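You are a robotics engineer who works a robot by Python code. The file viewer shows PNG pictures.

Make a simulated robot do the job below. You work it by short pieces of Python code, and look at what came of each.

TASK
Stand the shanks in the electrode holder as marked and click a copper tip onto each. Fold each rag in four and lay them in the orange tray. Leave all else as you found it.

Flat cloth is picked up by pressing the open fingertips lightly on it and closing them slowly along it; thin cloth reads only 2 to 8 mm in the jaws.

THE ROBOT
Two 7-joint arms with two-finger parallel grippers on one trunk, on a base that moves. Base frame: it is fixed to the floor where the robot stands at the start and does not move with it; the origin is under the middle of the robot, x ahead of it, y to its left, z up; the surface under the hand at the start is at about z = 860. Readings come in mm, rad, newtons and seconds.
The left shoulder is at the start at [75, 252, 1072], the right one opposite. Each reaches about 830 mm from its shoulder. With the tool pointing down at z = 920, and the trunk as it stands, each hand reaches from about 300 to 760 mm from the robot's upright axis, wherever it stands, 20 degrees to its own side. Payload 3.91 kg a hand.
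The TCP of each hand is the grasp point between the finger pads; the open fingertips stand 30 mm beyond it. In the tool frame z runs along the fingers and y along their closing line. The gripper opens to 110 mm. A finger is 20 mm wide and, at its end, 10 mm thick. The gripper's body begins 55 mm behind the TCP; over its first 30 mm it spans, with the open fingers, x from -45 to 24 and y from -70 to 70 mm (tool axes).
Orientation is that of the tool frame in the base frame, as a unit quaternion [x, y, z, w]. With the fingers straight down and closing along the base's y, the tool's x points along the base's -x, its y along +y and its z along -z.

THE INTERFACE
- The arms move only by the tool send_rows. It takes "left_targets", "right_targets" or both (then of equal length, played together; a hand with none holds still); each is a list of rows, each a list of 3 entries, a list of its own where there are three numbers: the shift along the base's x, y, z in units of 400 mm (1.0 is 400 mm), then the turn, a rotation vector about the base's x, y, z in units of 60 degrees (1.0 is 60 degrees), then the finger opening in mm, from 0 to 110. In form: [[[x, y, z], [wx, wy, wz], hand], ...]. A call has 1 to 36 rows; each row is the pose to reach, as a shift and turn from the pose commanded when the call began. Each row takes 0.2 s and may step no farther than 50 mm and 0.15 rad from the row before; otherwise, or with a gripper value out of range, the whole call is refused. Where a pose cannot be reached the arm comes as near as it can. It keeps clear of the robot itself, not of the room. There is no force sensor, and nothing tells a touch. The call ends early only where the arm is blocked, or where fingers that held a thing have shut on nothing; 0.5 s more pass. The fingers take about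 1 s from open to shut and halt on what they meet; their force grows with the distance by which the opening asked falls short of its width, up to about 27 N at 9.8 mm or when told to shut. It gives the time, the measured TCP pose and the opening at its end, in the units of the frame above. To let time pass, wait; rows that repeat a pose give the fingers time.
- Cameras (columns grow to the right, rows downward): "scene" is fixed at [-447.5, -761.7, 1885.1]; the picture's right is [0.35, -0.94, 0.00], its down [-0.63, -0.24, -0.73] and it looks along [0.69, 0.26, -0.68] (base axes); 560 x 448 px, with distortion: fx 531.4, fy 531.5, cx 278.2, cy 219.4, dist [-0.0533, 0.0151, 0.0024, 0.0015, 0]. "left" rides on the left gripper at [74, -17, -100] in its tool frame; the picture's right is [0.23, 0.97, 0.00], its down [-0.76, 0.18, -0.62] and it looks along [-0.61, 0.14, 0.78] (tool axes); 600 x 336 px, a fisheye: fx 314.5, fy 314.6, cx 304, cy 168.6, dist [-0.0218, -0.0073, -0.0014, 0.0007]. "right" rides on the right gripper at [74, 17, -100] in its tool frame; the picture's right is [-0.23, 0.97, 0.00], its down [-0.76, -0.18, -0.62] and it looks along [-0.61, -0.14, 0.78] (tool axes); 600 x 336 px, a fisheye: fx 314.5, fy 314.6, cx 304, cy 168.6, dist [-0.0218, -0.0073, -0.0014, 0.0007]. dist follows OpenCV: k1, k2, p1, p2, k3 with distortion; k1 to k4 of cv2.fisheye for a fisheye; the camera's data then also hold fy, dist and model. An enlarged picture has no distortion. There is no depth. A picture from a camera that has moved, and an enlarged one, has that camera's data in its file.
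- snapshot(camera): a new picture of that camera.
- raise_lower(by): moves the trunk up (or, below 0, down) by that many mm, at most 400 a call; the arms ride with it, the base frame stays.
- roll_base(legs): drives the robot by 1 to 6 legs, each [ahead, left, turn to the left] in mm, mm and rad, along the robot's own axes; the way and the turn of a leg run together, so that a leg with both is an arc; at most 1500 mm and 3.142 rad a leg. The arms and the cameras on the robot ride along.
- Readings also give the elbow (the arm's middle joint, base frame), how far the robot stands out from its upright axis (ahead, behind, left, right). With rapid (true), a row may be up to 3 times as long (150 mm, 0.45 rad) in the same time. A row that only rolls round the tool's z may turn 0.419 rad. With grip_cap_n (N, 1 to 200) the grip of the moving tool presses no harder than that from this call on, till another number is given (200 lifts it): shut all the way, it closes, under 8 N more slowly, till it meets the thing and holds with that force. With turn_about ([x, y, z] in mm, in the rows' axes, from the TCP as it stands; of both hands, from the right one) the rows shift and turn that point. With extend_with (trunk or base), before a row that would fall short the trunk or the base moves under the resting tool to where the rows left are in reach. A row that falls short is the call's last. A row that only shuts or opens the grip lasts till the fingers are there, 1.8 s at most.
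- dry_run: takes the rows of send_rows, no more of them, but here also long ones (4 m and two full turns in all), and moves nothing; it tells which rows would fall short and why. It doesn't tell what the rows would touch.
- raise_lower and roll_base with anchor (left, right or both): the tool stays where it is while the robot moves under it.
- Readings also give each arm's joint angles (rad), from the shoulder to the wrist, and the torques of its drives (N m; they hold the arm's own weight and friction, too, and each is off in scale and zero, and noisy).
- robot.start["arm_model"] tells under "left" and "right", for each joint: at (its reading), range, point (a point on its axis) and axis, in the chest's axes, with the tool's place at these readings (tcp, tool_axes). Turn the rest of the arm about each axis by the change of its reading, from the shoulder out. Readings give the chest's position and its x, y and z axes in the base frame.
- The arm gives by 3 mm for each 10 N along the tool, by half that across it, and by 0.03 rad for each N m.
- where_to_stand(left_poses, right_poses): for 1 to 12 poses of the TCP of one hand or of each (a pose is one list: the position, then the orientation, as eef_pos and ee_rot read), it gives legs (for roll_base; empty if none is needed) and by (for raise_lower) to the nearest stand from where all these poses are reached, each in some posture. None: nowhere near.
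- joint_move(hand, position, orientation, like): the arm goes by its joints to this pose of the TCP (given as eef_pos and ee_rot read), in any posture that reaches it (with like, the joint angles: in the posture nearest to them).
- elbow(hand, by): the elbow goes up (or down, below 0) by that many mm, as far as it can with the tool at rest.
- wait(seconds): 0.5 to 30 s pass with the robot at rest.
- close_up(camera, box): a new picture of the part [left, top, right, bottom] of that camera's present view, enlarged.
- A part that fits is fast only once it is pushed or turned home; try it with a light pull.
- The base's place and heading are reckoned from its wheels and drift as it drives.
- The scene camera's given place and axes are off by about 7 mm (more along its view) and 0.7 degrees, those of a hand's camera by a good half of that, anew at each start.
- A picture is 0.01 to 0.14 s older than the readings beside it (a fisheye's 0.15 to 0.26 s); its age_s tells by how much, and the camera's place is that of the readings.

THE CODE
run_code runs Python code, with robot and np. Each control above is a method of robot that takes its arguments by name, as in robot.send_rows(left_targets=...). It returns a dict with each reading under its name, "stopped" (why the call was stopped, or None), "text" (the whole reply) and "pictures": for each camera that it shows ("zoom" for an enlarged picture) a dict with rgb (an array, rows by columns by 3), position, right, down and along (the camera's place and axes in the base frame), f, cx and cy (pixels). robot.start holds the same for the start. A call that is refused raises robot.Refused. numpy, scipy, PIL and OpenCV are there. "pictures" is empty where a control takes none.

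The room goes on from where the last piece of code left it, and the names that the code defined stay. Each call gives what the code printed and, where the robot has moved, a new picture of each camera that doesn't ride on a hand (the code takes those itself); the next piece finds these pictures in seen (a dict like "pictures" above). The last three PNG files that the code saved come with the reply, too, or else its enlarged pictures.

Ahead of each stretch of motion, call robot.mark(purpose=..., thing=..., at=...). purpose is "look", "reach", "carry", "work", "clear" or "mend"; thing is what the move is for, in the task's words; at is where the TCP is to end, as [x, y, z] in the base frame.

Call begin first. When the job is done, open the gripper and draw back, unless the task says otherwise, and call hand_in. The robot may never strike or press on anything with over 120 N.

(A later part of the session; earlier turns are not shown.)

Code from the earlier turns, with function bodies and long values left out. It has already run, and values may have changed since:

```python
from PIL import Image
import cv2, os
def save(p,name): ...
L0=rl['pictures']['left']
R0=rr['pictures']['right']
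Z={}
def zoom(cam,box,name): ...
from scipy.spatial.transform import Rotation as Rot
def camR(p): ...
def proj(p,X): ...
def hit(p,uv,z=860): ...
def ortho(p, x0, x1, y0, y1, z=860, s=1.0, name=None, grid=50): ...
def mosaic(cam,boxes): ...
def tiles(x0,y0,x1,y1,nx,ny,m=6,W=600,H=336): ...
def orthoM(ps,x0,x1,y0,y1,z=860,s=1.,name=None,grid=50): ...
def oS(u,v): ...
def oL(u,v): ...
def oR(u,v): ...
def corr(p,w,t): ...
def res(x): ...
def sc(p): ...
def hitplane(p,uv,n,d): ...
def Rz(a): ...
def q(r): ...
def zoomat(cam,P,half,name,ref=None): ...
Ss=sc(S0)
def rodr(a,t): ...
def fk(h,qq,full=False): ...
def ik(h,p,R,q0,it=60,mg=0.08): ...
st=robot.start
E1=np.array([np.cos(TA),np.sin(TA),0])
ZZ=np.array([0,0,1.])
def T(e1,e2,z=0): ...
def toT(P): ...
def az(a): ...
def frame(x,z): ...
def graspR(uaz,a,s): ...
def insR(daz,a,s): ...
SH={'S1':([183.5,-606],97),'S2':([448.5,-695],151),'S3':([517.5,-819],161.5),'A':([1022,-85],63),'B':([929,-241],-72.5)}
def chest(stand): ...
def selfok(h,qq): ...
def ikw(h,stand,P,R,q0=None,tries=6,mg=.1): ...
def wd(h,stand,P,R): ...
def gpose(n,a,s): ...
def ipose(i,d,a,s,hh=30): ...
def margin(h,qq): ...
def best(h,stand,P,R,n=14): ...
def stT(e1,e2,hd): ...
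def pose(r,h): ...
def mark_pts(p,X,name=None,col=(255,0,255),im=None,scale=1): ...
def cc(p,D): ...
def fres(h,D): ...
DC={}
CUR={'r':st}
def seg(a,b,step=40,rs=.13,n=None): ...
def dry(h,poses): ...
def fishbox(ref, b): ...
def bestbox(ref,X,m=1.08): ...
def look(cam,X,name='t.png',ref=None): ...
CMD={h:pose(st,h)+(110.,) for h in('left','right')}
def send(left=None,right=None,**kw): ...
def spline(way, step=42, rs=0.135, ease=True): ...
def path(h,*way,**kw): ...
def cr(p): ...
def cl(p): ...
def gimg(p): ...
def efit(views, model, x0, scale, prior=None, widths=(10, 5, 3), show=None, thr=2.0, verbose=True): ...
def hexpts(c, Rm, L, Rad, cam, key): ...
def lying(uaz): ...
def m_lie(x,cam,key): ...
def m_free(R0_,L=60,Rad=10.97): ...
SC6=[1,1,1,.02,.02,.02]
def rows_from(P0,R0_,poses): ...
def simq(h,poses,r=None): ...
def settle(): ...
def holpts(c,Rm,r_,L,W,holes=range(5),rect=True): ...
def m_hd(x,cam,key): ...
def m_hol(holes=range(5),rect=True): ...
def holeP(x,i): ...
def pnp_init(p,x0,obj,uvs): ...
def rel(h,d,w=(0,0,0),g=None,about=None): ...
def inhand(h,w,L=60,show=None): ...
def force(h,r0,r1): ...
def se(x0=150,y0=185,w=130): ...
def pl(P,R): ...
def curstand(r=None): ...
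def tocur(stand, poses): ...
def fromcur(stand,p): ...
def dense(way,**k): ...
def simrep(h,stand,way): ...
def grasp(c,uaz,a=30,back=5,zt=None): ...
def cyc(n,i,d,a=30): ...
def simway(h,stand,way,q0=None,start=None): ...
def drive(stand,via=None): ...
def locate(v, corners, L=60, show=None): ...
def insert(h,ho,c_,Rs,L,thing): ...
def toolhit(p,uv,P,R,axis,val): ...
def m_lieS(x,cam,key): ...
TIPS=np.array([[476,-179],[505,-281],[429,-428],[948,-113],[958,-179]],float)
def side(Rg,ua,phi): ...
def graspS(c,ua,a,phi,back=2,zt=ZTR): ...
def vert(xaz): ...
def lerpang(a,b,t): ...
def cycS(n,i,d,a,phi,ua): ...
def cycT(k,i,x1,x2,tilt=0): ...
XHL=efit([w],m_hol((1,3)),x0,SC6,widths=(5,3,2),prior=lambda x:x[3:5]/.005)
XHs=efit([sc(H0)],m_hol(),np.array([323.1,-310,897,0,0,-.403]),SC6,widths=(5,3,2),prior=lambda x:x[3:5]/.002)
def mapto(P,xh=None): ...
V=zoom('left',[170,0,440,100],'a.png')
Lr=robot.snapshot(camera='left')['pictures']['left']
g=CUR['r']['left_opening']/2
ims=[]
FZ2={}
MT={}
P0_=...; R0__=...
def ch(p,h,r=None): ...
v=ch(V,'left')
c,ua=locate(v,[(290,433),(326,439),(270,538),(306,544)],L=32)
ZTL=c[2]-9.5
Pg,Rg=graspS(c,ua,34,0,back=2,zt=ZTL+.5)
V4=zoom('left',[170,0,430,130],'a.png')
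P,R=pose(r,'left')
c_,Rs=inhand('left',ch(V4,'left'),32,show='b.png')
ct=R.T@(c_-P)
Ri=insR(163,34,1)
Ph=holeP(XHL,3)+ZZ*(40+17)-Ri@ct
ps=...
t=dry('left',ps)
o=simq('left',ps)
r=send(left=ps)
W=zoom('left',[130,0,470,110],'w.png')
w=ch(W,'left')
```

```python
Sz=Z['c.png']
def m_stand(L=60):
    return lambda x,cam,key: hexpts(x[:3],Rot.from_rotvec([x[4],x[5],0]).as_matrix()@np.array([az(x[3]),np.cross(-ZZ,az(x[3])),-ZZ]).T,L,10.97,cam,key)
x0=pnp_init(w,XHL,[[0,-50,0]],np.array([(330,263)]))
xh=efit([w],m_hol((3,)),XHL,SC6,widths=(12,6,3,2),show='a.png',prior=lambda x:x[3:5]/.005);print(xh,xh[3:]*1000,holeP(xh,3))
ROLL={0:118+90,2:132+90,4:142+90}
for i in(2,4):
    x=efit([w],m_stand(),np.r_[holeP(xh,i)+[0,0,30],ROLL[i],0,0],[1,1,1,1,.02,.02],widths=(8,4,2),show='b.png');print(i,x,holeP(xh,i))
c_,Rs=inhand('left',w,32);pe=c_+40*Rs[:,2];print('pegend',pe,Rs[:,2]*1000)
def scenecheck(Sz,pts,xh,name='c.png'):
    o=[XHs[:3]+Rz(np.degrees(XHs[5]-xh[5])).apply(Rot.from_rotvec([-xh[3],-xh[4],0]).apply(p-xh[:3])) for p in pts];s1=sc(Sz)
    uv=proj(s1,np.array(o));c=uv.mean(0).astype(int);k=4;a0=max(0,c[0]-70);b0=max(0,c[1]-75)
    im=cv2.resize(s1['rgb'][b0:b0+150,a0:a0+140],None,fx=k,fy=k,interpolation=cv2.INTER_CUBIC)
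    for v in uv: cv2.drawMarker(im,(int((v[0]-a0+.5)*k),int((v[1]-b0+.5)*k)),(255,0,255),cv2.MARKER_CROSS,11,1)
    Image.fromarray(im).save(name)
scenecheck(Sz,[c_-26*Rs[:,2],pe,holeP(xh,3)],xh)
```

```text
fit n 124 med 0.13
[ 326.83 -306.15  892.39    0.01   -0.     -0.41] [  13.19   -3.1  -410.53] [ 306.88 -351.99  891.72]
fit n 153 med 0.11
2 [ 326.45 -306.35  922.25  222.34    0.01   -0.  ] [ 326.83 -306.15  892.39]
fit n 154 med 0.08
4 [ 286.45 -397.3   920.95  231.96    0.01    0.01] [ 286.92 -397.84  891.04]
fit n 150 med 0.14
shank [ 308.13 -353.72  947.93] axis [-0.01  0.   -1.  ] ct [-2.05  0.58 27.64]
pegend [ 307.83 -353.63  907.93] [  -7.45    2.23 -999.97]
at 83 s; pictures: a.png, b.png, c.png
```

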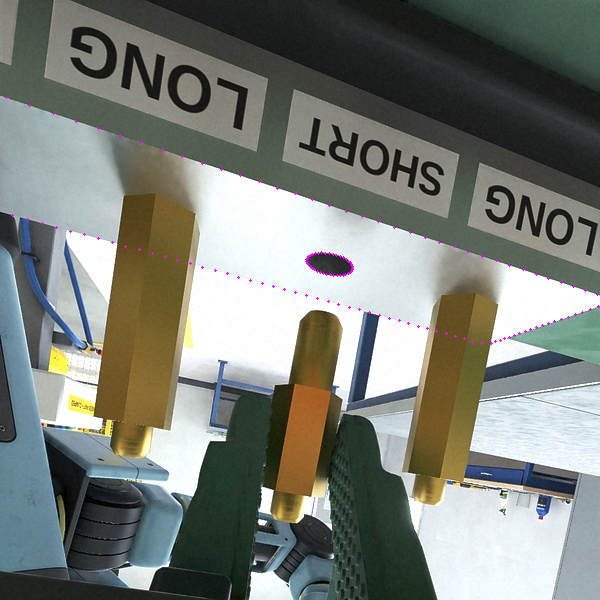

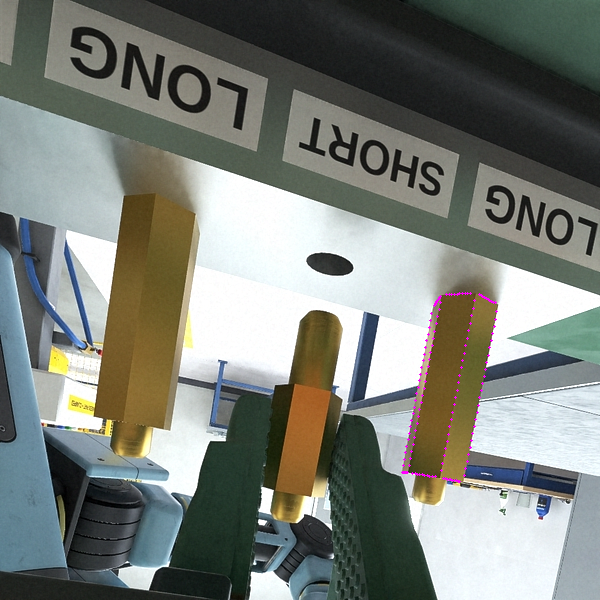

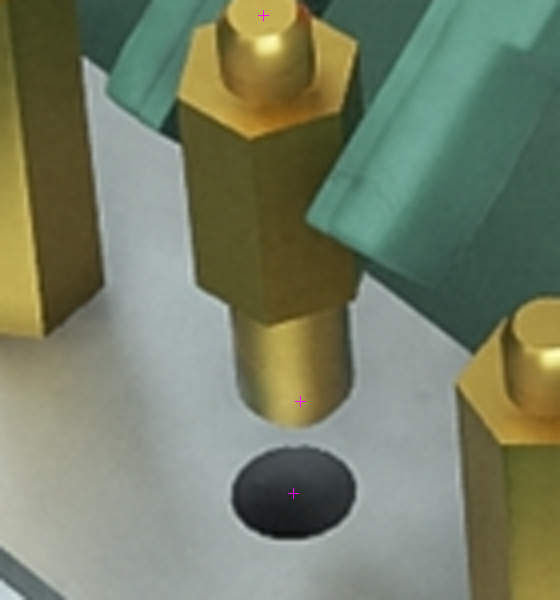

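```python
def insert(h,ho,c_,Rs,L,thing,xh):
    n=Rot.from_rotvec(xh[3:6]).apply(ZZ)
    pe=c_+(L/2+24)*Rs[:,2];d=ho+n*5-pe;w=np.cross(Rs[:,2],-n)*.7
    a1=rel(h,d,w=w,about=pe);a2=(a1[0]+[0,0,-13],a1[1],0);a3=(a2[0]+[0,0,-17.5],a1[1],0)
    robot.mark(purpose='carry',thing=thing,at=a3[0].tolist());r0=CUR['r']
    r=send(**{h:seg(CMD[h],a1,step=9)+seg(a1,a2,step=5)});F=force(h,r0,r)[0];print('F',F)
    if pose(r,h)[0][2]-a2[0][2]>1.8: print('not entering');return False
    r=send(**{h:seg(a2,a3,step=6)});print('F',force(h,r0,r)[0]);return True
XHL=xh
insert('left',holeP(xh,3)+[-.2,.1,0],c_,Rs,32,'short shank',xh)
W3=zoom('left',[150,0,450,130],'a.png');c_,Rs=inhand('left',ch(W3,'left'),32);print('shoulder z',c_[2]-16);se(165,205,110);
```

```text
left at [ 329.3 -358.7  937.5] err [0.  0.2 0.1] [-0. -0. -0.] open 21.2 q [ 2.14  0.31 -1.69  1.32 -0.55  1.25  1.67] elbow [631.1, -138.0, 1076.1]
{"left joints allow a turn about the tool's z of": [4.887, -1.92]}
F [ 0.68 -0.22 -0.16]
left at [ 329.2 -358.4  921.6] err [-0.1  0.5  1.7] [-0.  0. -0.] open 21.2 q [ 2.12  0.31 -1.7   1.32 -0.56  1.24  1.65] elbow [630.1, -139.0, 1067.1]
{"left joints allow a turn about the tool's z of": [4.887, -1.92]}
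F [ 0.69  0.78 -2.97]
fit n 144 med 0.22
shank [ 306.01 -351.9   907.63] axis [ 0.01  0.01 -1.  ] ct [-2.07  0.68 27.76]
shoulder z 891.6326350577923
at 85 s; pictures: scene, a.png, c.png
```

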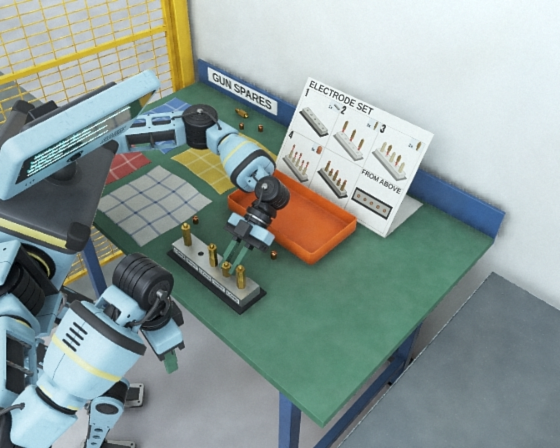

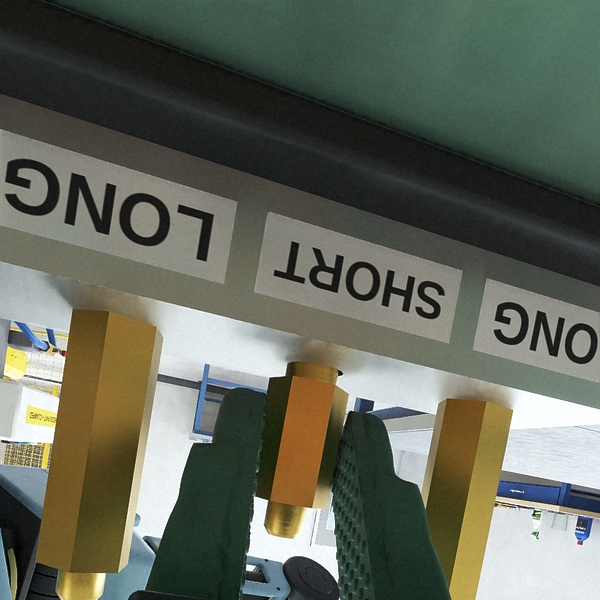

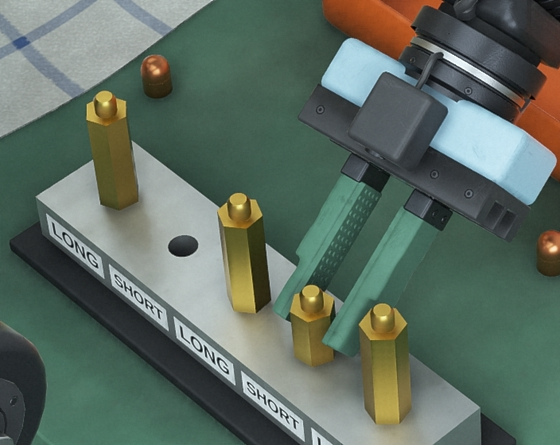

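```python
settle();W3=zoom('left',[230,0,390,100],'a.png')
dB=c-mapto(SH['B'][0],np.array([327.35,-307.17,891.16,0,0,-.39943]));dB[2]=0;print(dB)
XM=np.array([327.35,-307.17,891.16,0,0,-.39943])
cA=mapto(SH['A'][0],XM)+dB;Pg,Rg=graspS(cA,62.2,32,-9,zt=ZTL);print(toT(cA),toT(Pg))
P,R,_=CMD['left'];a7=(P+[0,0,1.5],R,32);back=-az(163)*55+ZZ*75
way=[a7,(P+back*.55,R,32),(P+back*1.3,R,34),(T(610,-30,1030),graspR(365,-25,1),40),(T(800,220,1010),side(graspR(405,15,1),45,-6),42),(Pg+[0,0,70]-E1*25,Rg,42),(Pg+[0,0,45],Rg,42)]
ps=[a7]+spline(way);t=dry('left',ps);print(len(ps),t);o=simq('left',ps);print(o[::-4])
```

```text
[-5.78 -3.85  0.  ]
[976.   312.93 858.  ] [971.1  300.36 888.38]
22 every row is in reach
[[   2.55    1.05   -2.28    1.01   -1.76    1.59    2.2     0.05  761.84   77.99 1131.93]
 [   2.86    1.3    -2.2     1.64   -1.73    1.83    2.33    0.04  764.3   166.51 1136.91]
 [   2.87    1.22   -2.06    1.87   -1.31    1.72    2.34    0.01  760.98  146.64 1157.35]
 [   2.69    0.96   -1.91    1.81   -0.94    1.45    2.15    0.02  746.53   62.07 1178.43]
 [   2.38    0.58   -1.72    1.43   -0.6     1.4     1.82    0.06  692.46  -69.44 1144.81]
 [   2.14    0.32   -1.69    1.29   -0.55    1.29    1.65    0.01  632.58 -136.8  1075.46]]
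at 86 s; pictures: scene, a.png
```

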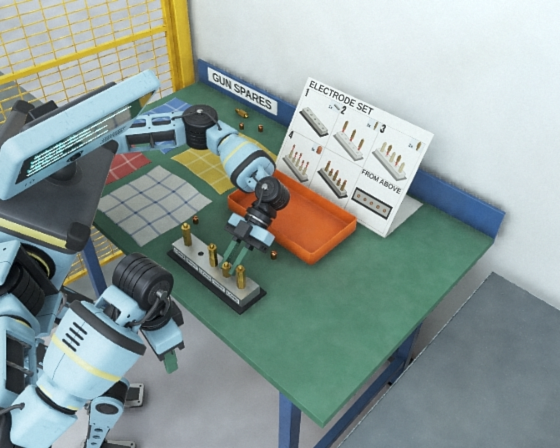

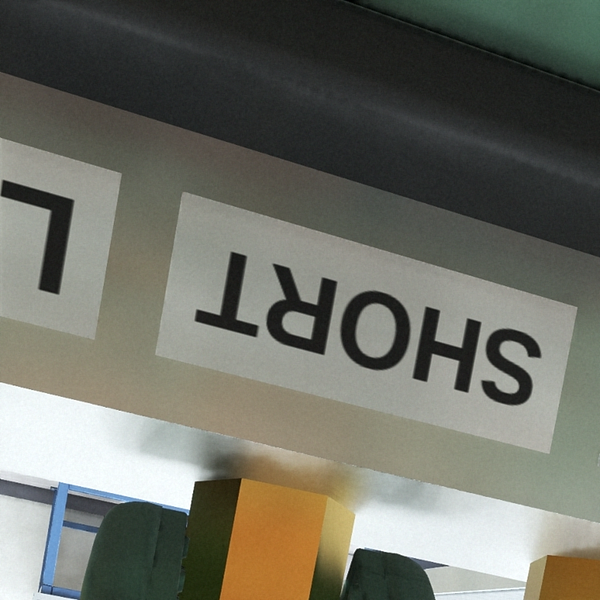

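```python
robot.mark(purpose='clear',thing='short shank',at=(P+back).tolist())
r=send(left=ps[:1])
robot.mark(purpose='reach',thing='short shank',at=Pg.tolist())
r=send(left=ps[1:]);settle()
V=zoom('left',[170,0,440,100],'a.png');Lr=robot.snapshot(camera='left')['pictures']['left'];save(Lr,'l.png');zoom('scene',[195,50,305,150],'c.png');
```

```text
left at [ 329.2 -358.3  921.5] err [-0.1  0.6  0.1] [-0.  0. -0.] open 32.0 q [ 2.12  0.31 -1.7   1.32 -0.56  1.24  1.65] elbow [630.1, -139.0, 1067.1]
{"left joints allow a turn about the tool's z of": [4.887, -1.92]}
left at [1012.9  -90.7  933.3] err [ 0.5  0.8 -0.1] [-0.01  0.   -0.  ] open 42.1 q [ 2.42  1.1  -2.01  1.01 -1.91  1.67  2.17] elbow [766.1, 85.0, 1111.0]
{"left joints allow a turn about the tool's z of": [5.061, -0.873]}
at 92 s; pictures: scene, a.png, l.png, c.png
```

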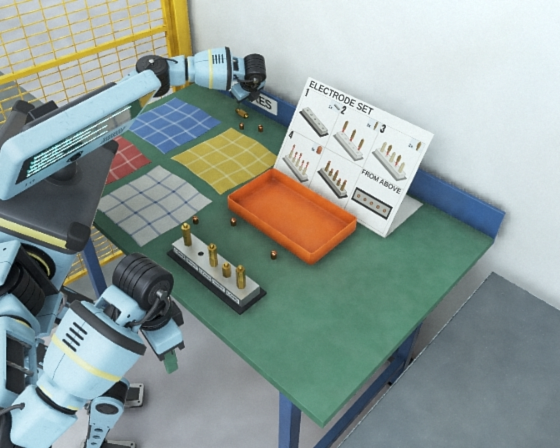

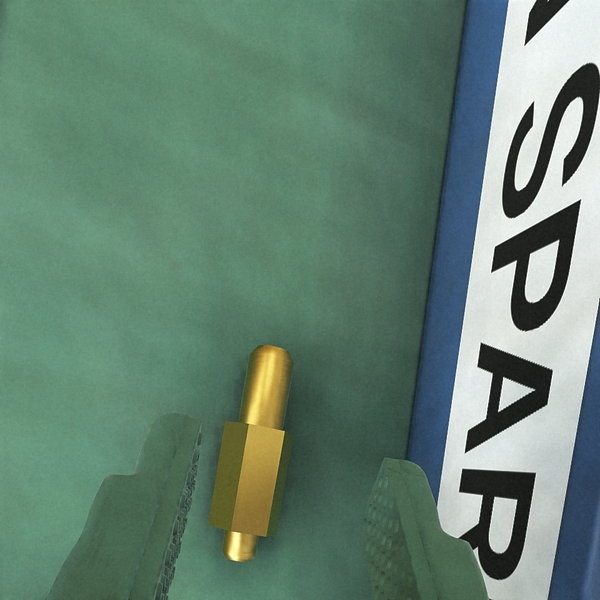

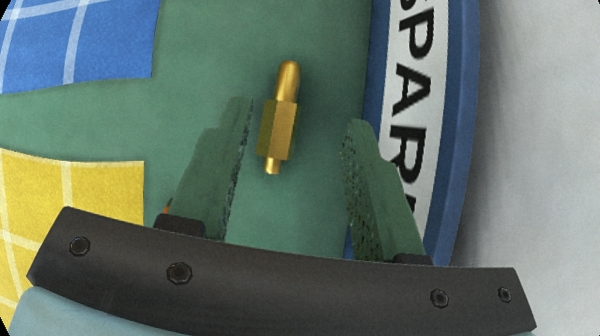

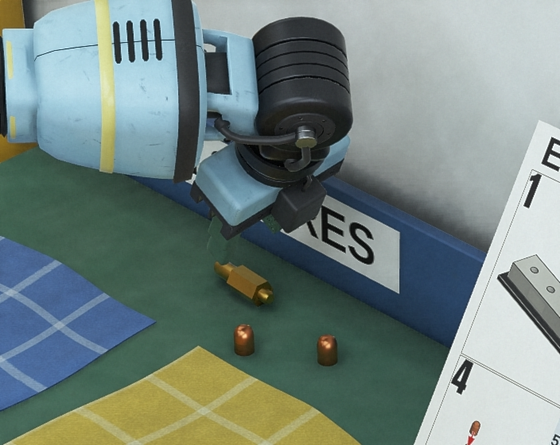

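```python
v=ch(V,'left')
c,ua=locate(v,[(247,423),(284,430),(230,530),(267,536)],L=32)
zt=c[2]-9.5;bd=[toT(hit(v,uv,zt)) for uv in((467,0),(407,455))];print(toT(c),bd)
corn=np.array([[x,y,z] for x,z in((24,-55),(-26,-55),(24,-78),(-26,-78)) for y in(-54,54)]+[[x,y,z] for x in(-30,30) for y in(-58,58) for z in(-76,-112)]+[[-46,y,-58] for y in(-18,18)],float)
for phi in(-4,-6,-9):
    Pg,Rg=graspS(c,ua,32,phi,zt=zt);Y=np.array([toT(Pg+Rg@k) for k in corn]);i=Y[:,0].argmax();low=Y[Y[:,2]<zt+95]
    tips=np.array([Pg+Rg@[-10,y,30] for y in(-25,-11,11,25)])[:,2]-zt
    print(phi,Y[i],low[:,0].max(),tips)
```

```text
fit n 155 med 0.11
centre [1022.7   -81.78  865.08] az 62.8 tilt [ 15.   5. -11.]
[976.97 313.26 865.08] [array([1035.68,  470.84,  855.58]), array([1033.95,  326.52,  855.58])]
-4 [1025.02  281.23  973.65] 1022.8860850474575 [1.45 2.43 3.96 4.94]
-6 [1021.25  281.55  975.79] 1020.2125639722179 [1.05 2.51 4.81 6.27]
-9 [1016.09  230.92  947.34] 1016.08918485431 [0.46 2.65 6.09 8.28]
at 92 s; pictures: none, as the robot has not moved
```

```python
Pg,Rg=graspS(c,ua,32,-6,zt=zt+.2)
robot.mark(purpose='reach',thing='short shank',at=Pg.tolist())
r=send(left=path('left',(Pg+[0,0,18],Rg,37),(Pg,Rg,35),step=16)+[(Pg,Rg,0)])
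V4=zoom('left',[170,0,430,130],'a.png')
P,R=pose(r,'left');ct=R.T@(c-P);Rt_=R.T@lying(ua)
c_,Rs=inhand('left',ch(V4,'left'),32,show='b.png');ct=R.T@(c_-P);Rt_=R.T@Rs;print(Rt_)
Ri=insR(163,32,1);Ph=holeP(XHL,1)+ZZ*(40+17)-Ri@ct
ps=path('left',(Pg+[0,0,55]-E1*30,Rg,0),(T(800,220,1010),side(graspR(405,15,1),45,-6),0),(T(600,0,1040),graspR(362,-28,1),0),(Ph+[0,0,45]-az(163)*40,Ri,0),(Ph,Ri,0));t=dry('left',ps);print(len(ps),t);o=simq('left',ps);print(o[::-4])
```

```text
left at [1014.7  -91.8  890.1] err [0.1 0.4 0.1] [-0. -0. -0.] open 20.9 q [ 2.3   1.06 -2.    0.92 -1.86  1.61  2.15] elbow [765.0, 68.3, 1094.1]
{"left joints allow a turn about the tool's z of": [5.061, -0.873]}
fit n 150 med 0.18
shank [1022.89  -82.03  865.01] axis [0.46 0.89 0.01] ct [-2.78  0.1  28.  ]
[[ 0.06  0.52  0.85]
 [-0.99  0.12 -0.  ]
 [-0.1  -0.85  0.52]]
21 every row is in reach
[[   2.12    0.63   -1.59    1.75   -0.6     1.2     1.79    0.    706.02  -64.85 1070.73]
 [   2.34    0.84   -1.6     1.76   -0.69    1.39    1.95    0.02  739.37    0.03 1124.59]
 [   2.56    1.09   -1.69    1.87   -0.99    1.59    2.19    0.01  760.8    88.81 1145.75]
 [   2.65    1.28   -1.78    1.88   -1.35    1.82    2.33    0.01  766.72  151.28 1130.09]
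 [   2.62    1.33   -1.89    1.67   -1.77    1.91    2.32    0.04  767.88  165.76 1115.51]
 [   2.35    1.09   -2.      0.99   -1.88    1.67    2.18    0.01  766.26   79.46 1101.43]]
at 93 s; pictures: scene, a.png, b.png
```

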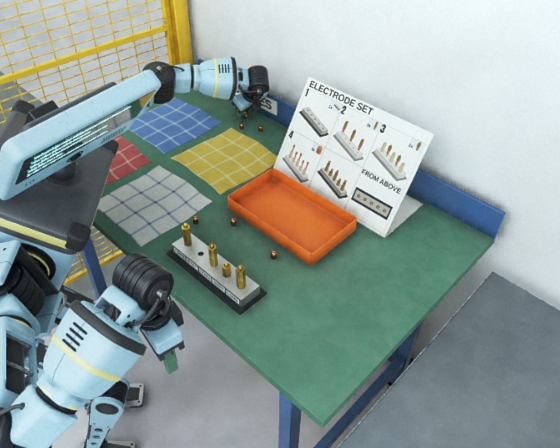

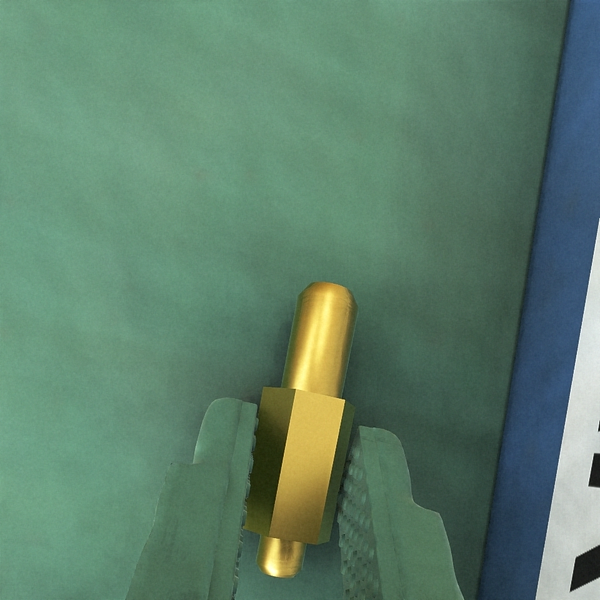

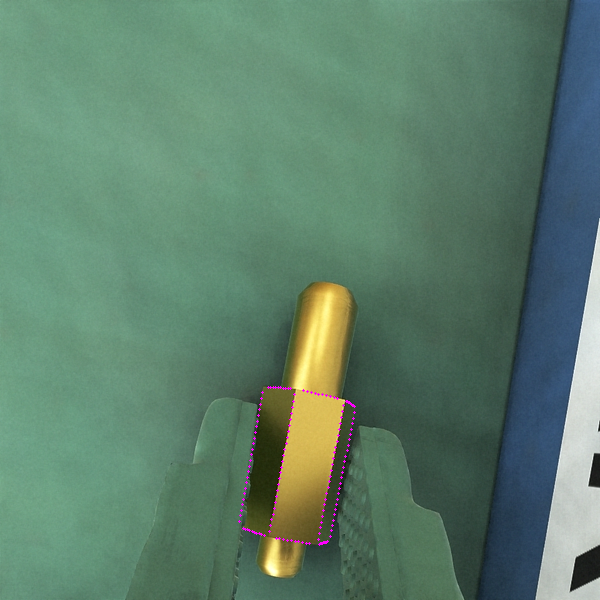

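```python
robot.mark(purpose='carry',thing='short shank',at=Ph.tolist())
r=send(left=ps);settle()
W=zoom('left',[130,0,470,110],'w.png');w=ch(W,'left');Sz=se(155,195,110)
xh=efit([w],m_hol((1,)),XHL,SC6,widths=(12,6,3,2),show='a.png',prior=lambda x:(x[3:5]-[.012,0])/.005);print(xh,xh[3:]*1000,holeP(xh,1))
for i in(0,2):
    x=efit([w],m_stand(),np.r_[holeP(xh,i)+[0,0,30],ROLL[i],0,0],[1,1,1,1,.02,.02],widths=(8,4,2));print(i,x,holeP(xh,i))
c_,Rs=inhand('left',w,32,show='b.png');pe=c_+40*Rs[:,2];print('pegend',pe,Rs[:,2]*1000)
scenecheck(Sz,[c_-26*Rs[:,2],pe,holeP(xh,1)],xh)
```

```text
left at [ 371.1 -267.2  962.5] err [ 0.2  0.4 -0. ] [ 0.  0. -0.] open 20.9 q [ 2.12  0.63 -1.6   1.75 -0.6   1.2   1.78] elbow [706.3, -65.0, 1071.0]
{"left joints allow a turn about the tool's z of": [5.236, -1.92]}
fit n 137 med 0.13
[ 325.91 -305.7   891.27    0.02   -0.     -0.41] [  15.11   -1.23 -408.03] [ 345.75 -259.81  892.02]
fit n 107 med 0.11
0 [ 366.03 -214.42  922.87  207.32    0.02    0.  ] [ 365.59 -213.92  892.77]
fit n 156 med 0.07
2 [ 325.91 -305.96  921.23  222.41    0.01   -0.  ] [ 325.91 -305.7   891.27]
fit n 147 med 0.21
shank [ 346.72 -260.29  950.25] axis [ 0.  0. -1.] ct [-2.99  0.61 28.33]
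pegend [ 346.88 -260.18  910.25] [   4.12    2.89 -999.99]
at 98 s; pictures: scene, a.png, b.png, c.png
```

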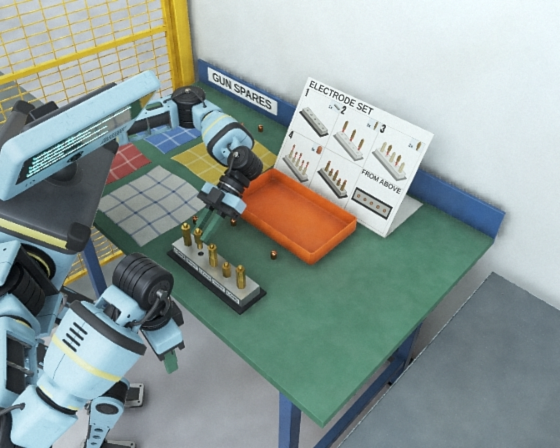

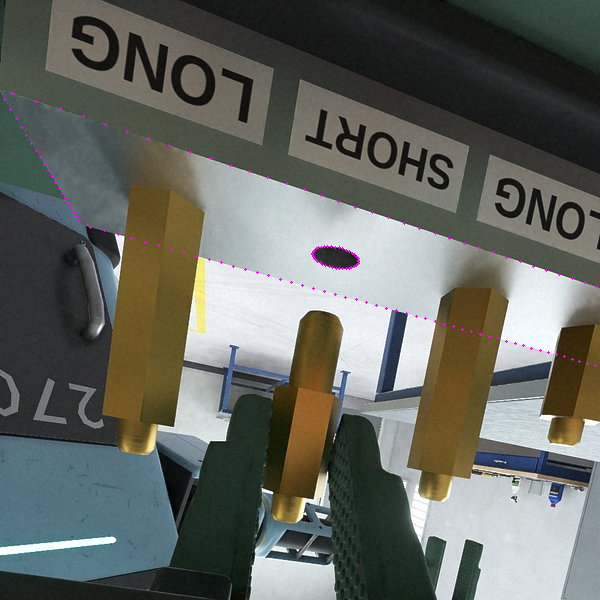

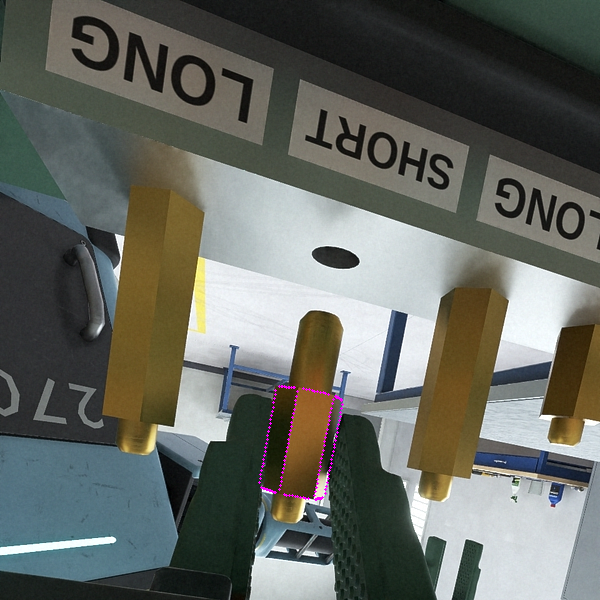

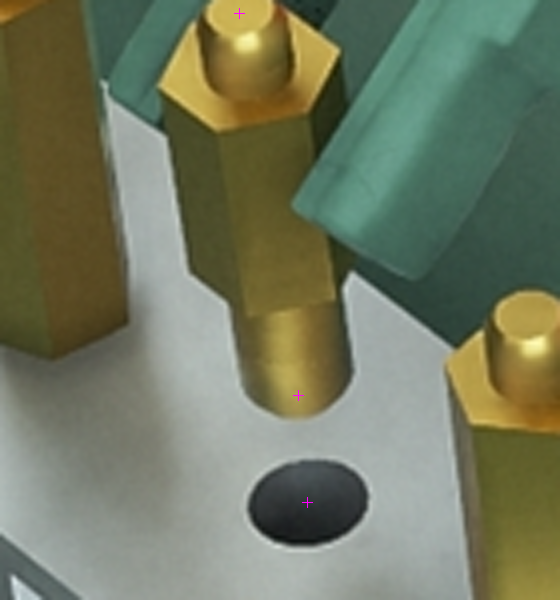

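```python
XHL=xh
insert('left',holeP(xh,1),c_,Rs,32,'short shank',xh);settle()
W3=zoom('left',[150,0,450,130],'a.png');c_,Rs=inhand('left',ch(W3,'left'),32);print('shoulder z',c_[2]-16)
Wn=zoom('left',[245,110,345,200],'b.png');pn=ch(Wn,'left');print(pn['f'],np.linalg.norm(c_+[0,0,21]-pn['position']),(c_+[0,0,21]-pn['position'])@pn['along'])
Tz=zoomat('scene',[429,-428,868],30,'c.png',Ss);print(Tz['f'],(np.array([429,-428,868])-Ss['position'])@Ss['along'])
```

```text
left at [ 370.1 -267.3  935.9] err [ 0.3  0.4 -0.4] [ 0.    0.01 -0.  ] open 20.9 q [ 2.08  0.62 -1.62  1.74 -0.62  1.18  1.75] elbow [704.8, -65.9, 1056.9]
{"left joints allow a turn about the tool's z of": [5.236, -1.92]}
F [-0.88  0.14  0.22]
left at [ 369.9 -267.3  920.5] err [0.1 0.4 1.7] [ 0.    0.01 -0.  ] open 20.9 q [ 2.05  0.62 -1.63  1.73 -0.64  1.17  1.73] elbow [703.9, -66.0, 1049.0]
{"left joints allow a turn about the tool's z of": [5.061, -1.92]}
F [-0.33  1.43 -3.07]
fit n 145 med 0.22
shank [ 345.33 -260.31  908.34] axis [-0.    0.01 -1.  ] ct [-2.93  0.54 28.16]
shoulder z 892.3439744646842
1844.8 141.63822168030646 141.37232766216528
3948.3 1376.404406575654
at 101 s; pictures: scene, a.png, b.png, c.png
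```

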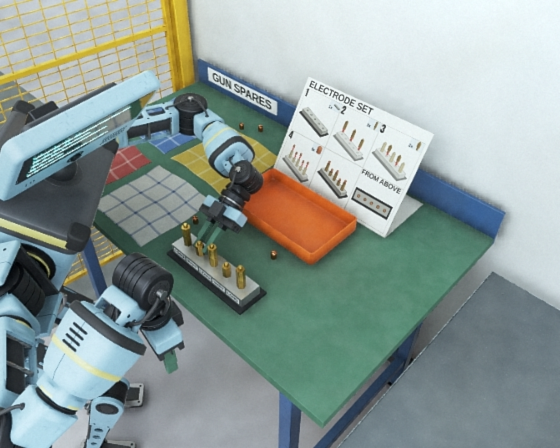

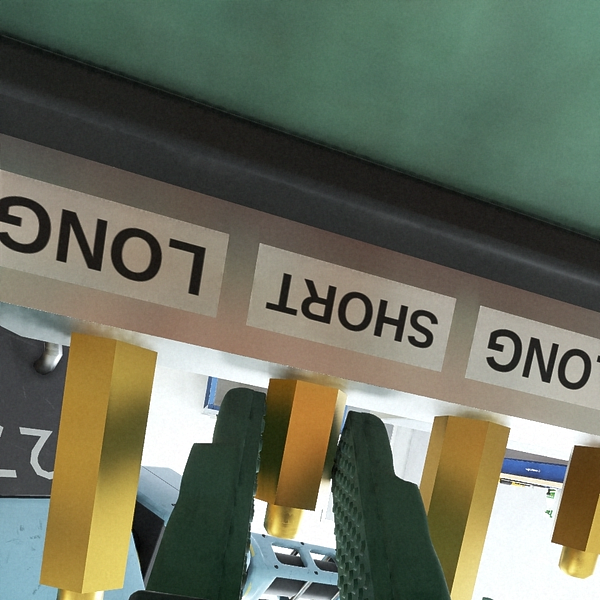

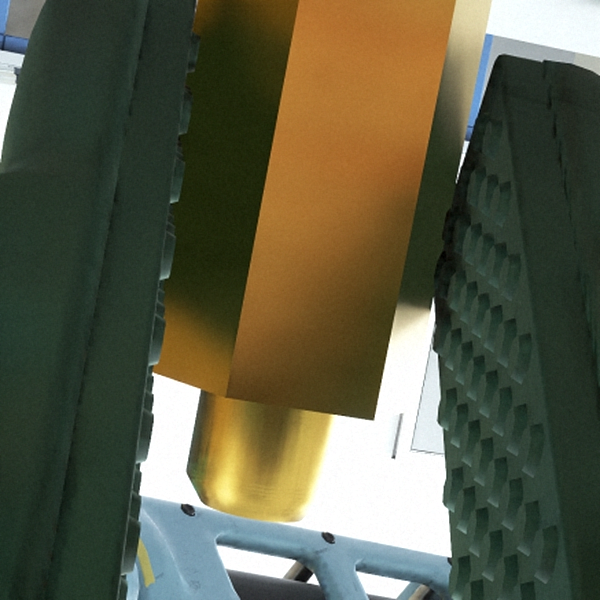

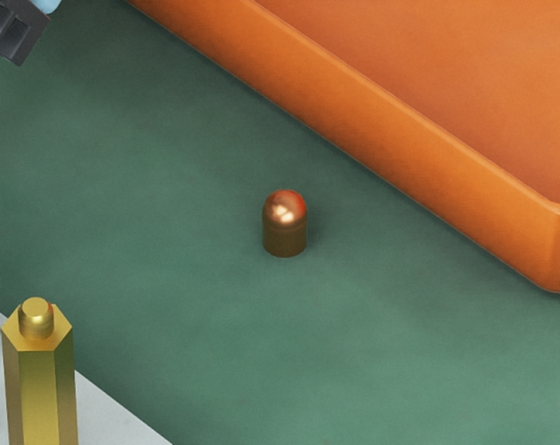

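```python
XT=262
ZTL=854.3
tp=mapto(TIPS[1],XHL);print(tp)
P,R,_=CMD['left'];a7=(P+[0,0,1.5],R,32);back=-az(163)*55+ZZ*75
Ppre=np.r_[tp[:2],ZTL+33+35]
way=[a7,(P+back*.55,R,32),(P+back*1.2,graspR(338,-48,1),34),(np.r_[tp[:2]-[15,0],1000],graspR(295,-15,1),38),(Ppre+[0,0,30],vert(XT),38),(Ppre,vert(XT),38)]
ps=[a7]+spline(way);t=dry('left',ps);print(len(ps),t);o=simq('left',ps);print(o[::-4])
print(min((p[0]+p[1]@[74,-17,-100])[2] for p in ps[3:]), toT(Ppre))
```

```text
[ 508.17 -276.74  858.  ]
17 every row is in reach
[[   2.28    0.68   -1.64    1.91   -1.45    1.56    0.69    0.    714.88  -47.63 1112.86]
 [   2.37    0.6    -1.61    1.74   -1.2     1.71    1.      0.    697.    -63.75 1143.67]
 [   2.36    0.56   -1.61    1.58   -0.92    1.72    1.35    0.01  688.55  -75.22 1140.99]
 [   2.28    0.6    -1.59    1.56   -0.67    1.54    1.68    0.01  698.83  -68.95 1117.59]
 [   2.05    0.62   -1.63    1.73   -0.64    1.17    1.73    0.02  703.65  -66.55 1050.16]]
1006.7070156368557 [575.23 -62.71 922.3 ]
at 101 s; pictures: scene
```

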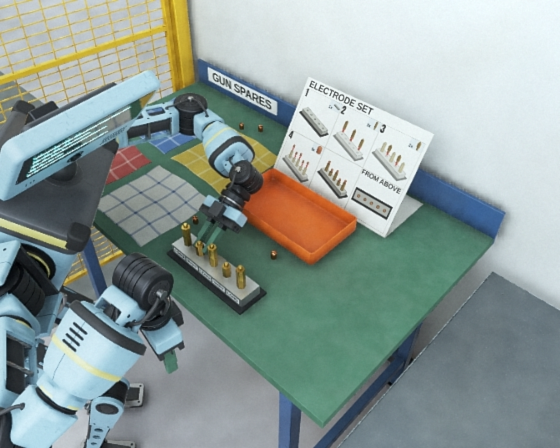

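```python
XT=336
way=[a7,(P+back*.55,R,32),(P+back*1.15,graspR(341,-48,1),34),(np.r_[tp[:2]-[20,-8],985],graspR(338,-15,1),38),(Ppre+[0,0,25],vert(XT),38),(Ppre,vert(XT),38)]
ps=[a7]+spline(way);t=dry('left',ps);print(len(ps),t);assert t.startswith('every')
robot.mark(purpose='clear',thing='short shank',at=(P+back).tolist())
r=send(left=ps[:1])
robot.mark(purpose='reach',thing='copper tip',at=(Ppre-[0,0,35]).tolist())
r=send(left=ps[1:]);settle()
Lr=robot.snapshot(camera='left')['pictures']['left'];save(Lr,'l.png')
V=zoomat('left',np.r_[tp[:2],ZTL+10],50,'a.png',ch(Lr,'left'));se(155,195,120);
```

```text
12 every row is in reach
left at [ 369.7 -267.3  920.4] err [-0.1  0.4  0.1] [-0.  0. -0.] open 32.0 q [ 2.05  0.62 -1.63  1.73 -0.64  1.17  1.73] elbow [703.9, -66.2, 1050.0]
{"left joints allow a turn about the tool's z of": [5.061, -1.92]}
left at [ 508.6 -276.3  921.8] err [ 0.4  0.4 -0.5] [ 0.  0. -0.] open 37.8 q [ 2.44  0.66 -1.85  1.91 -1.35  1.41  1.96] elbow [708.0, -44.1, 1153.9]
{"left joints allow a turn about the tool's z of": [4.887, -1.047]}
at 105 s; pictures: scene, l.png, a.png, c.png
```

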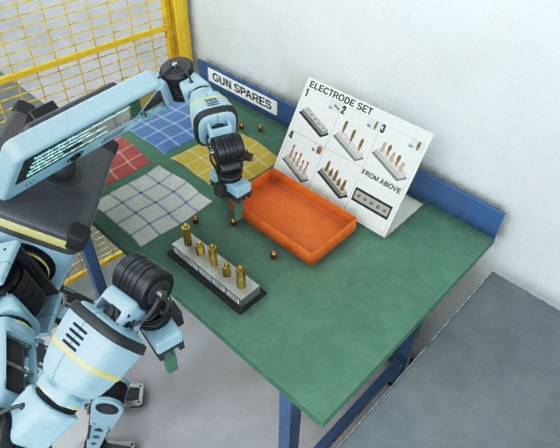

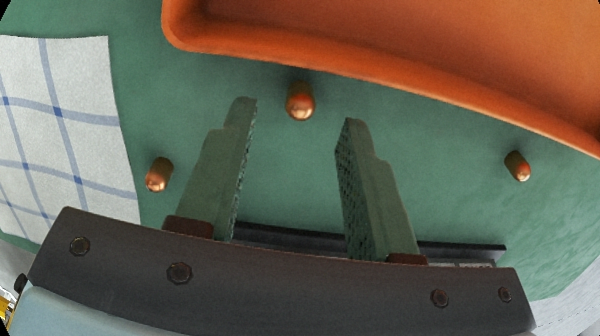

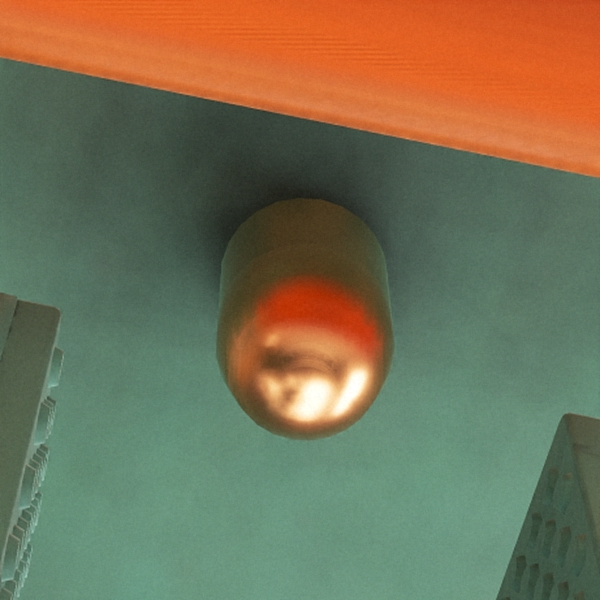

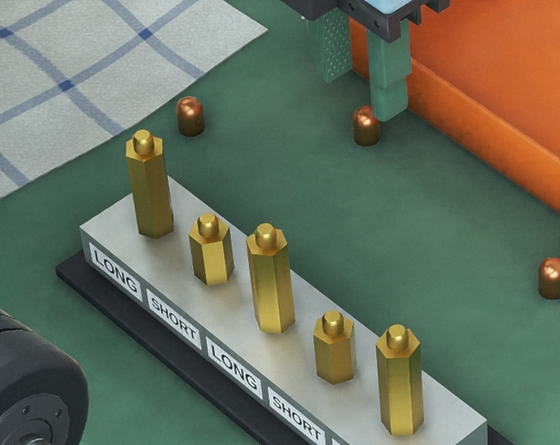

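```python
def tippts(b,n,r_,hc,hd,cam,parts='sbd'):
    # b: centre of the bottom, n: axis
    v_=cam-b;h=v_@n;rad=v_-h*n;D=np.linalg.norm(rad);e1=rad/D;e2=np.cross(n,e1);a0=np.arccos(min(r_/D,.999));P=[];Tn=[]
    if 's' in parts:
        for sg in(1,-1):
            t=np.linspace(.1,.95,14);P.append(b+r_*(np.cos(a0)*e1+sg*np.sin(a0)*e2)+np.outer(t*hc,n));Tn.append(np.tile(n,(14,1)))
    if 'b' in parts:
        an=np.linspace(-a0*.93,a0*.93,40);P.append(b+r_*(np.outer(np.cos(an),e1)+np.outer(np.sin(an),e2)));Tn.append(-np.outer(np.sin(an),e1)+np.outer(np.cos(an),e2))
    if 'd' in parts:
        cu=np.array([D/r_,0,(h-hc)/hd]);m=np.linalg.norm(cu);w_=cu/m;u1=np.array([-w_[2],0,w_[0]]);u2=np.array([0,1.,0]);rr=np.sqrt(1-1/m**2)
        an=np.linspace(-1.5,1.5,40);S=w_/m+rr*(np.outer(np.cos(an),u1)+np.outer(np.sin(an),u2));dS=-np.outer(np.sin(an),u1)+np.outer(np.cos(an),u2)
        B=np.array([e1*r_,e2*r_,n*hd]);P.append(b+n*hc+S@B);t=dS@B;Tn.append(t/np.linalg.norm(t,axis=1)[:,None])
    return np.vstack(P),np.vstack(Tn),0
NL=np.array([-0.002,-0.013,1]);NL/=np.linalg.norm(NL)
v=ch(V,'left');b0=hit(v,(304,272),ZTL)
x=efit([v],lambda x,cam,key:tippts(x[:3],NL,8,x[3],x[4],cam),np.r_[b0,13,10],[1]*5,widths=(14,7,4,3),show='a.png',thr=.8);print(x)
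tz=sc(Tz);b1=hit(tz,(284,241),858)
x2=efit([tz],lambda x,cam,key:tippts(np.r_[x[:2],860],ZZ,x[4],x[2],x[3],cam),np.r_[b1[:2],13,10,8],[1]*5,widths=(5,3,2),show='b.png',thr=.8);print(x2)
```

```text
fit n 108 med 0.35
[ 507.03 -276.58  854.62   12.21   12.34]
fit n 108 med 0.19
[ 429.45 -428.25   15.16    8.12    7.65]
at 105 s; pictures: a.png, b.png
```

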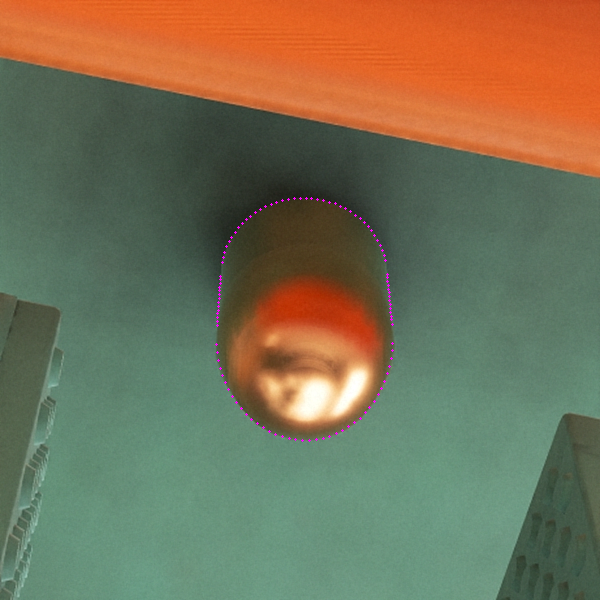

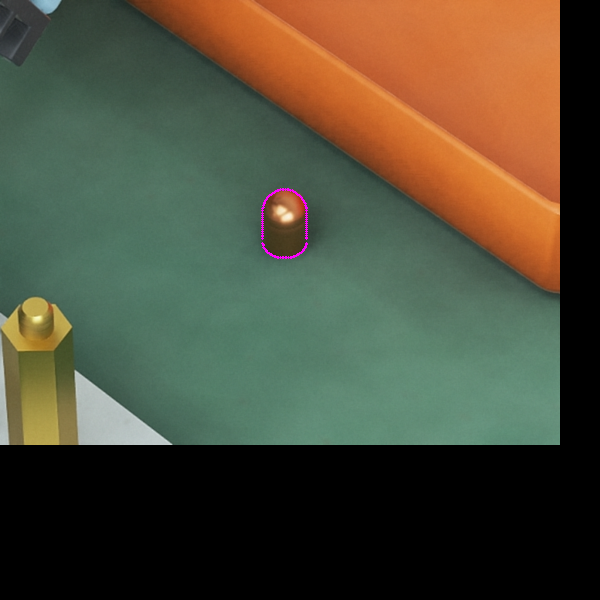

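```python
def vertL(xaz): return frame(az(xaz),-NL)
def m_tip(n,parts='sbd'): return lambda x,cam,key:tippts(x[:3],n,8,12.2,12.3,cam,parts)
def picktip(b,xaz):
    global bt,nt
    Rg=vertL(xaz);Pg=b+NL*32.5
    robot.mark(purpose='reach',thing='copper tip',at=Pg.tolist())
    r=send(left=path('left',(Pg+[0,0,14],Rg,32),(Pg,Rg,30),step=16)+[(Pg,Rg,0)])
    P,R=pose(r,'left');bt=R.T@(b-P);nt=R.T@NL;print('tip in tool',bt);bt[1]=0.3
    return Pg,Rg
def nubP(xh,i): return holeP(xh,i)+Rot.from_rotvec(xh[3:6]).apply(ZZ)*(70 if i%2==0 else 42)
Pg,Rg=picktip(x[:3],XT)
assert 13<CUR['r']['left_opening']<17
Ph=nubP(XHL,2)+NL*14-Rg@bt
ps=path('left',(Pg+[0,0,50],Rg,0),(np.r_[Pg[:2]*.6+Ph[:2]*.4,Ph[2]+12],Rg,0),(Ph+[10,0,10],Rg,0),(Ph,Rg,0));t=dry('left',ps);print(len(ps),t);assert t.startswith('every')
robot.mark(purpose='carry',thing='copper tip',at=Ph.tolist())
r=send(left=ps);settle()
W=zoom('left',[220,20,390,190],'a.png');w=ch(W,'left');Sz=se(165,195,100);Ww=zoom('left',[130,0,470,200],'b.png')
```

```text
left at [ 507.5 -276.9  887. ] err [ 0.5  0.1 -0.1] [ 0. -0. -0.] open 15.1 q [ 2.38  0.65 -1.88  1.91 -1.41  1.37  1.97] elbow [707.0, -52.0, 1136.9]
{"left joints allow a turn about the tool's z of": [4.887, -1.047]}
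tip in tool [-0.47  0.35 32.38]
8 every row is in reach
left at [ 326.2 -306.7 1007.3] err [ 0.1  0.5 -0.3] [-0. -0. -0.] open 15.1 q [ 2.57  0.17 -1.7   1.67 -1.13  1.49  2.21] elbow [579.1, -134.1, 1212.1]
{"left joints allow a turn about the tool's z of": [5.236, -1.047]}
at 109 s; pictures: scene, a.png, c.png, b.png
```

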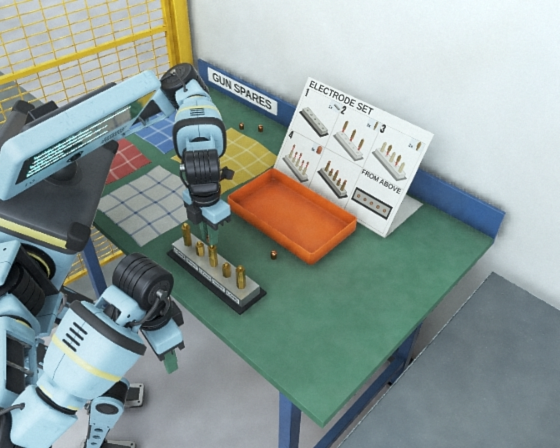

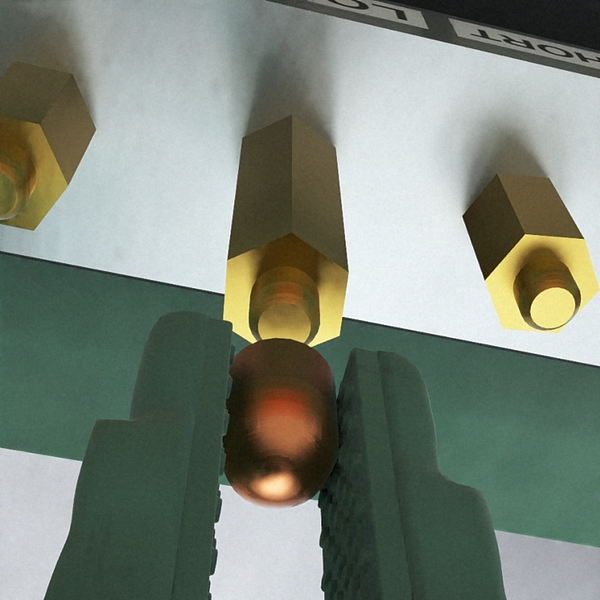

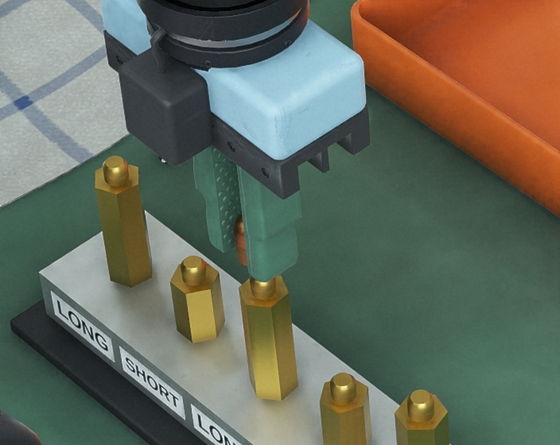

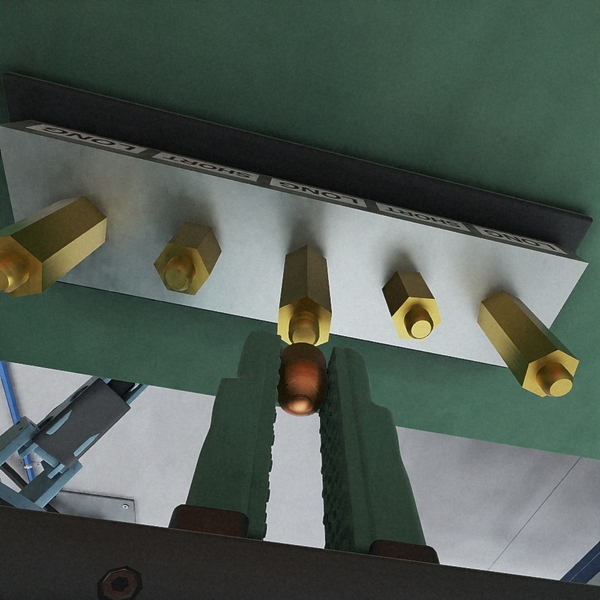

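```python
ROLL.update({0:207.3,2:222.4,4:232,1:163+90+7,3:163+90})
def hexstand(base,n,roll,L,cam,key):
    Rm=np.array([np.cross(n,np.cross(az(roll),n)),np.cross(-n,np.cross(n,np.cross(az(roll),n))),-n]).T
    P,Tn,key=hexpts(base+n*L/2,Rm,L,10.97,cam,key)
    an=np.arange(7)*np.pi/3;V=np.c_[np.cos(an),np.sin(an),0*an]*10.97;t=np.linspace(.15,.85,10);P2=[];T2=[]
    for i in range(6):
        if ('e',i,-1) not in key: dv=V[i+1]-V[i];P2.append(V[i]+np.outer(t,dv));T2.append(np.tile(dv/10.97,(10,1)))
    return np.vstack([P,np.vstack(P2)@Rm.T+base+n*L]),np.vstack([Tn,np.vstack(T2)@Rm.T]),key
def nubfit(i,W,Ww,x0=None):
    global XHL
    w,ww=ch(W,'left'),ch(Ww,'left');L=60 if i%2==0 else 32
    def mall(x,cam,key):
        Rh=Rot.from_rotvec(x[3:6]).as_matrix();P,Tn,_=holpts(x[:3],Rh,7,260,60.1,(),True);P=[P];Tn=[Tn];keys=[]
        for j in range(5):
            a,b,k=hexstand(holeP(x,j),Rh[:,2],ROLL[j],60 if j%2==0 else 32,cam,None if key is None else key[j]);P.append(a);Tn.append(b);keys.append(k)
        return np.vstack(P),np.vstack(Tn),keys
    xh=efit([ww],mall,XHL if x0 is None else x0,SC6,widths=(8,4,2),show='b.png',prior=lambda x:(x[3:5]-[.012,0])/.003);n=Rot.from_rotvec(xh[3:6]).apply(ZZ);print('holder',xh[:3],xh[3:]*1000);XHL=xh
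    h0=holeP(xh,i)
    def m1(x,cam,key):
        nn=n+[x[4],x[5],0];return hexstand(x[:3],nn/np.linalg.norm(nn),x[3],L,cam,key)
    x=efit([w],m1,np.r_[h0,ROLL[i],0,0],[1,1,1,1,.02,.02],widths=(8,4,2),prior=lambda x:np.r_[(x[2]-h0[2])/.05,x[4:]/.003],show='a.png');nn=n+[x[4],x[5],0];top=x[:3]+nn*(L+10);print('base',x,'nub top',top,'nominal',nubP(xh,i))
    P,R=pose(CUR['r'],'left')
    y=efit([w],lambda y,cam,key:tippts(P+R@y,R@nt,8,12.2,12.3,cam,'bd'),bt,[1]*3,widths=(8,4,2),prior=lambda y:np.array([(y[2]-bt[2])/.03]),show='d.png',thr=1.);b=P+R@y;print('tip in tool',y,'bottom',b,'axis',R@nt*1000)
    Image.fromarray(np.hstack([np.array(Image.open(k)) for k in('a.png','d.png')])).save('a.png');os.remove('d.png')
    return top,b,n
top,b,n=nubfit(2,W,Ww)
```

```text
fit n 863 med 0.38
holder [ 328.41 -306.02  890.65] [  15.83   -3.21 -405.66]
fit n 148 med 0.09
base [ 328.81 -306.44  891.85  222.82    0.      0.  ] nub top [ 328.51 -307.34  961.84] nominal [ 327.97 -307.05  960.65]
fit n 72 med 0.34
tip in tool [-0.39  0.21 32.39] bottom [ 326.04 -306.36  975.12] axis [ -1.57 -11.05 999.94]
at 109 s; pictures: b.png, a.png
```

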